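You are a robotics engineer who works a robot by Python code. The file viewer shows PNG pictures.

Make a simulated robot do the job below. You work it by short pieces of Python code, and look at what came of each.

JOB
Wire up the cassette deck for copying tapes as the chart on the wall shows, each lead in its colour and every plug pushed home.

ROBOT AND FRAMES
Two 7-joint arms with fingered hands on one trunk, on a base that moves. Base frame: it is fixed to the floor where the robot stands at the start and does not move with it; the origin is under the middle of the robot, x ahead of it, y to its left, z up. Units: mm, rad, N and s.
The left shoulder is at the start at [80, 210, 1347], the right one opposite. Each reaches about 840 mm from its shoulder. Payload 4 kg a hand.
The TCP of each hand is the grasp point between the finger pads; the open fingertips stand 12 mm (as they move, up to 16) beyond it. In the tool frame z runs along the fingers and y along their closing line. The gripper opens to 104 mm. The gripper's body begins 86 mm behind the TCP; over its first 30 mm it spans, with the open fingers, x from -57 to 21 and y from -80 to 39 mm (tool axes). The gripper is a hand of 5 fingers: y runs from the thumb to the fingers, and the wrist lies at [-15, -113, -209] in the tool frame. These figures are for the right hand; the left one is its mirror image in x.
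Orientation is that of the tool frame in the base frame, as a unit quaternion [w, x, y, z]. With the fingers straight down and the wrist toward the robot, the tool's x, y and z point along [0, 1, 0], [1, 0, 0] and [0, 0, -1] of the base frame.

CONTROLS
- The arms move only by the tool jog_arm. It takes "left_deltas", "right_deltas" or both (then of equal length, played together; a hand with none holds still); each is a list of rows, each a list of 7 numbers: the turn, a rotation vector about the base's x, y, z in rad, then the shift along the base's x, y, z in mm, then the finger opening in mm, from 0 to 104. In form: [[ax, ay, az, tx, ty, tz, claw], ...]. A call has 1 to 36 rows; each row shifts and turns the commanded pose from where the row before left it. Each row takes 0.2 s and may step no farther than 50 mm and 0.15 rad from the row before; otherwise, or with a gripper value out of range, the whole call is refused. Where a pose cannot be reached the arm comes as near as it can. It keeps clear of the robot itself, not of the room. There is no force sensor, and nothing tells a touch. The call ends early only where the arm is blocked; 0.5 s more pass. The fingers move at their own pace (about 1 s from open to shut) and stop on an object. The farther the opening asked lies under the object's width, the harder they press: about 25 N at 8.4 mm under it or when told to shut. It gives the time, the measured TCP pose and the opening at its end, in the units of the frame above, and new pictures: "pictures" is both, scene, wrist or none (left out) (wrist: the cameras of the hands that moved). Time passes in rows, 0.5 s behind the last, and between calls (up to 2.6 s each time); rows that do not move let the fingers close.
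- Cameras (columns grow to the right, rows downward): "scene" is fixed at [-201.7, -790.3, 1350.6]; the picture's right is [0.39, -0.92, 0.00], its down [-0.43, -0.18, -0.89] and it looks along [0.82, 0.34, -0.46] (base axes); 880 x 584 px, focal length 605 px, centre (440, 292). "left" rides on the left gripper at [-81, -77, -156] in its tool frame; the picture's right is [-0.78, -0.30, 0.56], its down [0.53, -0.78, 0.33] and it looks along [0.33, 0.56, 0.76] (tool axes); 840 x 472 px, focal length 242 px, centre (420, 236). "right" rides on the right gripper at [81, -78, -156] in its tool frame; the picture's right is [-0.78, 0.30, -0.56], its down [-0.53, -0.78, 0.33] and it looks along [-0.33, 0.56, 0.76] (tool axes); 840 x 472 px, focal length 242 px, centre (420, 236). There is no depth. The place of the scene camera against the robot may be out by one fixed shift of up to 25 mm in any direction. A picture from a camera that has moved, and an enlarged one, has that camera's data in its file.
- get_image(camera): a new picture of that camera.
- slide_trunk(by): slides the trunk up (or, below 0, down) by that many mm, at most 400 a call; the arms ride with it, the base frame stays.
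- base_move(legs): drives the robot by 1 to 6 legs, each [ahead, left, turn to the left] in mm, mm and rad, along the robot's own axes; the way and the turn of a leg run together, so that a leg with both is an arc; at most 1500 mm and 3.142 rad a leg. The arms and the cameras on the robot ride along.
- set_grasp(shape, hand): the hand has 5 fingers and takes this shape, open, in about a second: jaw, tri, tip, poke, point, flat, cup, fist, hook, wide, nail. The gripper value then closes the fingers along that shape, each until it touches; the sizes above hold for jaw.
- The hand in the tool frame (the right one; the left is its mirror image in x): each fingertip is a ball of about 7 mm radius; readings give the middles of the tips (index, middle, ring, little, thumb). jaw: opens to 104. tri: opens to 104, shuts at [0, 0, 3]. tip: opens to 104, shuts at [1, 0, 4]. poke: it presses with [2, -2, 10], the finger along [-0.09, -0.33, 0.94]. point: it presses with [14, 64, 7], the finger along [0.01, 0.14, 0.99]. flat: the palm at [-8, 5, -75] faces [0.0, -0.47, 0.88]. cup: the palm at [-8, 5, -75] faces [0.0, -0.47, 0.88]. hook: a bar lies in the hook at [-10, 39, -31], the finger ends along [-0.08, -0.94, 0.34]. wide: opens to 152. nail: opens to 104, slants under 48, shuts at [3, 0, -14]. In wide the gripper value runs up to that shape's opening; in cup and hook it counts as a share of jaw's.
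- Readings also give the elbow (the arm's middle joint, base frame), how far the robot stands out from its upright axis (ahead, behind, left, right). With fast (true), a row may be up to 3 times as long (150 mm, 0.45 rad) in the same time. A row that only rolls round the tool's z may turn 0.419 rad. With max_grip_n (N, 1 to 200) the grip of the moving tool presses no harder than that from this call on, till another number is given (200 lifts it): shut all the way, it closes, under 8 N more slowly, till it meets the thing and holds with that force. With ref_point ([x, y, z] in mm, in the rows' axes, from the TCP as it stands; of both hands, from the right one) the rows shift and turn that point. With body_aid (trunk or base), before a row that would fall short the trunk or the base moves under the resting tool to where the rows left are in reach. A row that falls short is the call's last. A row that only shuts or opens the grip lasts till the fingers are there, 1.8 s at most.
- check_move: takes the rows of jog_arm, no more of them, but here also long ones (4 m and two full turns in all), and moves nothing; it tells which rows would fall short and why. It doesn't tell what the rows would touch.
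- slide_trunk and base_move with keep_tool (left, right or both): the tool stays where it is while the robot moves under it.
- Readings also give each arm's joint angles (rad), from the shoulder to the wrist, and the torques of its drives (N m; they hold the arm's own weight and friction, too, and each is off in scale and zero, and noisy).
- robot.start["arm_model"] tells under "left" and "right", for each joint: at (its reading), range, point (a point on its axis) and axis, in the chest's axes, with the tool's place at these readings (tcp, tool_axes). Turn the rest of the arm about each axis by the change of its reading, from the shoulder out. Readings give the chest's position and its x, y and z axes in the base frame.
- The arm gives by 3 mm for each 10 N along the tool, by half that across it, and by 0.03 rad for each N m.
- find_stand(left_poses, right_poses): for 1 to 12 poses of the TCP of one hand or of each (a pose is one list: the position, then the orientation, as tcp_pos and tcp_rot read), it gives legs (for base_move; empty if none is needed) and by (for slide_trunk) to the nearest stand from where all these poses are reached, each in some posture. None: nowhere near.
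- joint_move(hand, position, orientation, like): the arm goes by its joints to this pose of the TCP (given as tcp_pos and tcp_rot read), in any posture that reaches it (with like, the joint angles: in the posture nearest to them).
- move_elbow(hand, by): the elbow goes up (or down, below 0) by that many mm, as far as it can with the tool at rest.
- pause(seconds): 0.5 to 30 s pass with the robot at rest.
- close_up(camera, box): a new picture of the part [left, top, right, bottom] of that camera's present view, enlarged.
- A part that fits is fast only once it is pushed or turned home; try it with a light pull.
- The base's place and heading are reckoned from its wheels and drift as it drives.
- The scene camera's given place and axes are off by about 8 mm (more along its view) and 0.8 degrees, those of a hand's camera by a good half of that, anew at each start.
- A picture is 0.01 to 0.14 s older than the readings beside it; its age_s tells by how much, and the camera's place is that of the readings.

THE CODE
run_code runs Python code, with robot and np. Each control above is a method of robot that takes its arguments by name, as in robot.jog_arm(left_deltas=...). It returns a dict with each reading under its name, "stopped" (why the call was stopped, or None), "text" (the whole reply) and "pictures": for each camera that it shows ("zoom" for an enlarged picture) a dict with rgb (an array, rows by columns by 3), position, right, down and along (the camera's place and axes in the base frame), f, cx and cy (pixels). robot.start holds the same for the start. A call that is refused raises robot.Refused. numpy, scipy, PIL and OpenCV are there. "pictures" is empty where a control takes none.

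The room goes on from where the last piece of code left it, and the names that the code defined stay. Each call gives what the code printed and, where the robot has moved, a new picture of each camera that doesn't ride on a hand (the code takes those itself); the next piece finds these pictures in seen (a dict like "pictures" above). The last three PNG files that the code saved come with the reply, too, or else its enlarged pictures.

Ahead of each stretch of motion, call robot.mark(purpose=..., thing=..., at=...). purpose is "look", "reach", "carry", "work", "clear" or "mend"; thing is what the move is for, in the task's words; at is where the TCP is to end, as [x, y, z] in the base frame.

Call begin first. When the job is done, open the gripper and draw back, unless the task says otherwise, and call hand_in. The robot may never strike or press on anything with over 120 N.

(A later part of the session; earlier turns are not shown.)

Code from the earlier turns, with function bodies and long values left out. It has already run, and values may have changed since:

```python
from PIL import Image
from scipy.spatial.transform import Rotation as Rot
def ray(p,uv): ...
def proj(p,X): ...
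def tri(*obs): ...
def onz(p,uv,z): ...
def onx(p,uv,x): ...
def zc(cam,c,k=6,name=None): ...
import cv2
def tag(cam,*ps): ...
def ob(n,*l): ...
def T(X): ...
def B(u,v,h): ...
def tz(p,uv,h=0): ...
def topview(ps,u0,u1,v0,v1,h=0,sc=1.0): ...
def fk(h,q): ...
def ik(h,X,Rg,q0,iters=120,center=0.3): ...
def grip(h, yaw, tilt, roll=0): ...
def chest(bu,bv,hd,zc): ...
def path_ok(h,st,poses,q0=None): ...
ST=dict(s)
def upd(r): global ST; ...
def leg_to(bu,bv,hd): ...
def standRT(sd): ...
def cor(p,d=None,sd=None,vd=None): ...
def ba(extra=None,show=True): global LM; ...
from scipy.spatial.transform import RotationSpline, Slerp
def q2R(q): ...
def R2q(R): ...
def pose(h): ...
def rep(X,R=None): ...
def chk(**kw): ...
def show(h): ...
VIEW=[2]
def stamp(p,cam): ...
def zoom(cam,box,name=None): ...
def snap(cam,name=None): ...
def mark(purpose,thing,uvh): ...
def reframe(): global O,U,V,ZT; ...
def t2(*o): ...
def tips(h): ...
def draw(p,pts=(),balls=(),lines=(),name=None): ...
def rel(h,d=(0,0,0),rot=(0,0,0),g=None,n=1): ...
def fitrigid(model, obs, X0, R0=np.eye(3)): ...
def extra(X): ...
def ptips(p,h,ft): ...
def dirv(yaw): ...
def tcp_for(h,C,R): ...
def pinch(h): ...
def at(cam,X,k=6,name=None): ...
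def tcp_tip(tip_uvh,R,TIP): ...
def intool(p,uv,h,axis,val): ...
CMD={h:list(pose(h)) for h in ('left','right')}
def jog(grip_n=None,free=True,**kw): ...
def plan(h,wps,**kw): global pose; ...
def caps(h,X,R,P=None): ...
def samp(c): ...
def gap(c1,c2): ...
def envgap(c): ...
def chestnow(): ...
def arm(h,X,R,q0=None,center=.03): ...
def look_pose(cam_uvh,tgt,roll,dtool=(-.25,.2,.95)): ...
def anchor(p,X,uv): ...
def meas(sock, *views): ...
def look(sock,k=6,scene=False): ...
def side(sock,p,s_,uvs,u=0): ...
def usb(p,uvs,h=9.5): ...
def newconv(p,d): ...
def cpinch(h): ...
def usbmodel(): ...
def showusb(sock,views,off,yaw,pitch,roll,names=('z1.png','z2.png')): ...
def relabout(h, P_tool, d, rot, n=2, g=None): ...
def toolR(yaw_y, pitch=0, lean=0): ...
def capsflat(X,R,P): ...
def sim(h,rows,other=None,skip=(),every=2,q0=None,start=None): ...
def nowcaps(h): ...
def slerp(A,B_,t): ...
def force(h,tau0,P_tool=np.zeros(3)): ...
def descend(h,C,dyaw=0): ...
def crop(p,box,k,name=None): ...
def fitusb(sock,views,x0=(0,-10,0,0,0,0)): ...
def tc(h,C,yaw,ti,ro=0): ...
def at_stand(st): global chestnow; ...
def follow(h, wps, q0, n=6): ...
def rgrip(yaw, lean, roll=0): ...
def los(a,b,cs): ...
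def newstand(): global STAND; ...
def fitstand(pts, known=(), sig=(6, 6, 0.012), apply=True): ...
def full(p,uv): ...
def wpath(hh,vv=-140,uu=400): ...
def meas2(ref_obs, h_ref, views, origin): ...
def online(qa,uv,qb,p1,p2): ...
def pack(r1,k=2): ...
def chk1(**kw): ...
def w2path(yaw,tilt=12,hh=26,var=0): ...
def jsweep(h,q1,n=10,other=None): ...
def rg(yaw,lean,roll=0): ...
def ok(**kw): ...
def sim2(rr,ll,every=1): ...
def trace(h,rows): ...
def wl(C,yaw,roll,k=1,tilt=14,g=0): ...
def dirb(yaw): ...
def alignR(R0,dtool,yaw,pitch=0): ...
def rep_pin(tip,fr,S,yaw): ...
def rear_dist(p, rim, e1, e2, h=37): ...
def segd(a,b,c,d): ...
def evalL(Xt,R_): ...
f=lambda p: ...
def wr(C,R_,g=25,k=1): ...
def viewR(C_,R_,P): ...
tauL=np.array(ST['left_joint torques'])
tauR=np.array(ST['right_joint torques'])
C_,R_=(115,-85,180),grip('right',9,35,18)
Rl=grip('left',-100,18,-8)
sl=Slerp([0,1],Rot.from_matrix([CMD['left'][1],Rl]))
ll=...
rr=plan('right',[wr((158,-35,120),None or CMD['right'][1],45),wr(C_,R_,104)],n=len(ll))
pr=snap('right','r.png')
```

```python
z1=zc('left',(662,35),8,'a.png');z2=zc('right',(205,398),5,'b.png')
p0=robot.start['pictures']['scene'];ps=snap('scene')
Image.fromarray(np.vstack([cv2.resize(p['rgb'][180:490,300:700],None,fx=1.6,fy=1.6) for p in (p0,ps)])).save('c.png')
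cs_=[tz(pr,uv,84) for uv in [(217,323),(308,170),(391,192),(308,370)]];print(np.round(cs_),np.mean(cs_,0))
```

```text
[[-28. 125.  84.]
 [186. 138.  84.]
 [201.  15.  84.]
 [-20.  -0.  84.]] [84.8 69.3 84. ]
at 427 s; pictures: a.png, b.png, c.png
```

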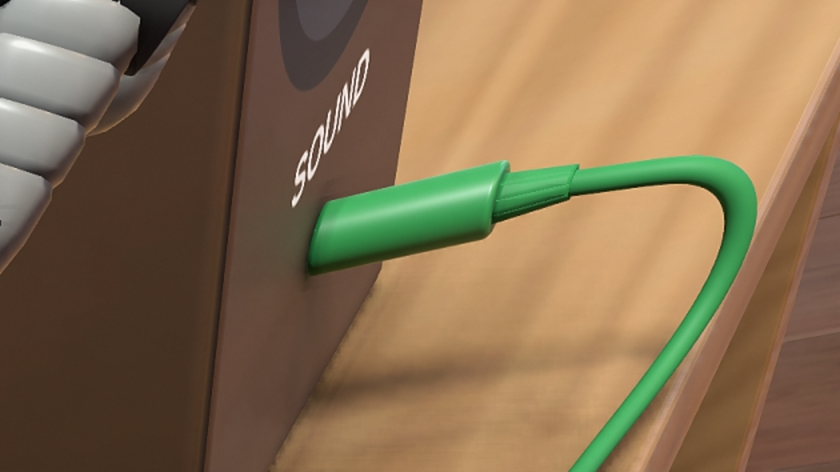

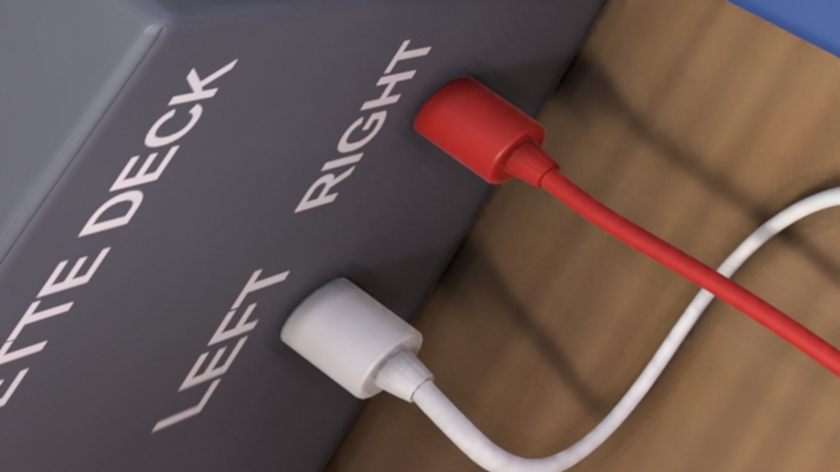

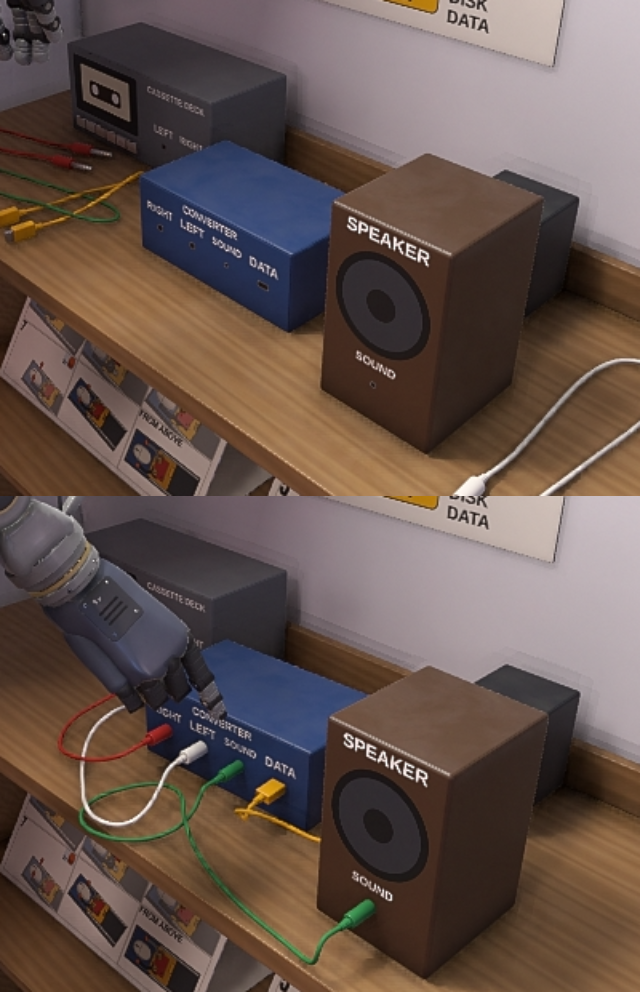

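```python
def px(x,y,second): return (300+x/1.6,180+(y-496*second)/1.6)
for nm,a,b,h in [('spk top back',(430,153),(428,666),188),('spk top left',(331,198),(328,716),188),('spk top right',(543,199),(547,714),188),('spk top front',(447,252),(446,775),188),('spk foot',(427,454),(425,977),0),('conv top back',(224,141),(229,640),86),('conv foot',(290,331),(305,828),0)]:
    A=tz(ps,px(*a,0),h);B_=tz(ps,px(*b,1),h);print(nm,(B_-A).round(),round(np.linalg.norm(B_-A)))
print(ST['left_gripper_width'],ST['right_gripper_width'],[round(T(x)[2]) for x in tips('right')],[round(T(x)[2]) for x in tips('left')])
```

```text
spk top back [ 18. -28.   0.] 33
spk top left [ 21. -28.   0.] 35
spk top right [ 18. -25.   0.] 31
spk top front [ 20. -30.   0.] 36
spk foot [ 16. -25.   0.] 30
conv top back [10. -1.  0.] 10
conv foot [11.  9.  0.] 14
104.0 97.1 [148, 201, 199, 199, 184] [180, 215, 220, 225, 159]
at 427 s; pictures: none, as the robot has not moved
```

Request:
hand_in()

```text
Handed in.
```

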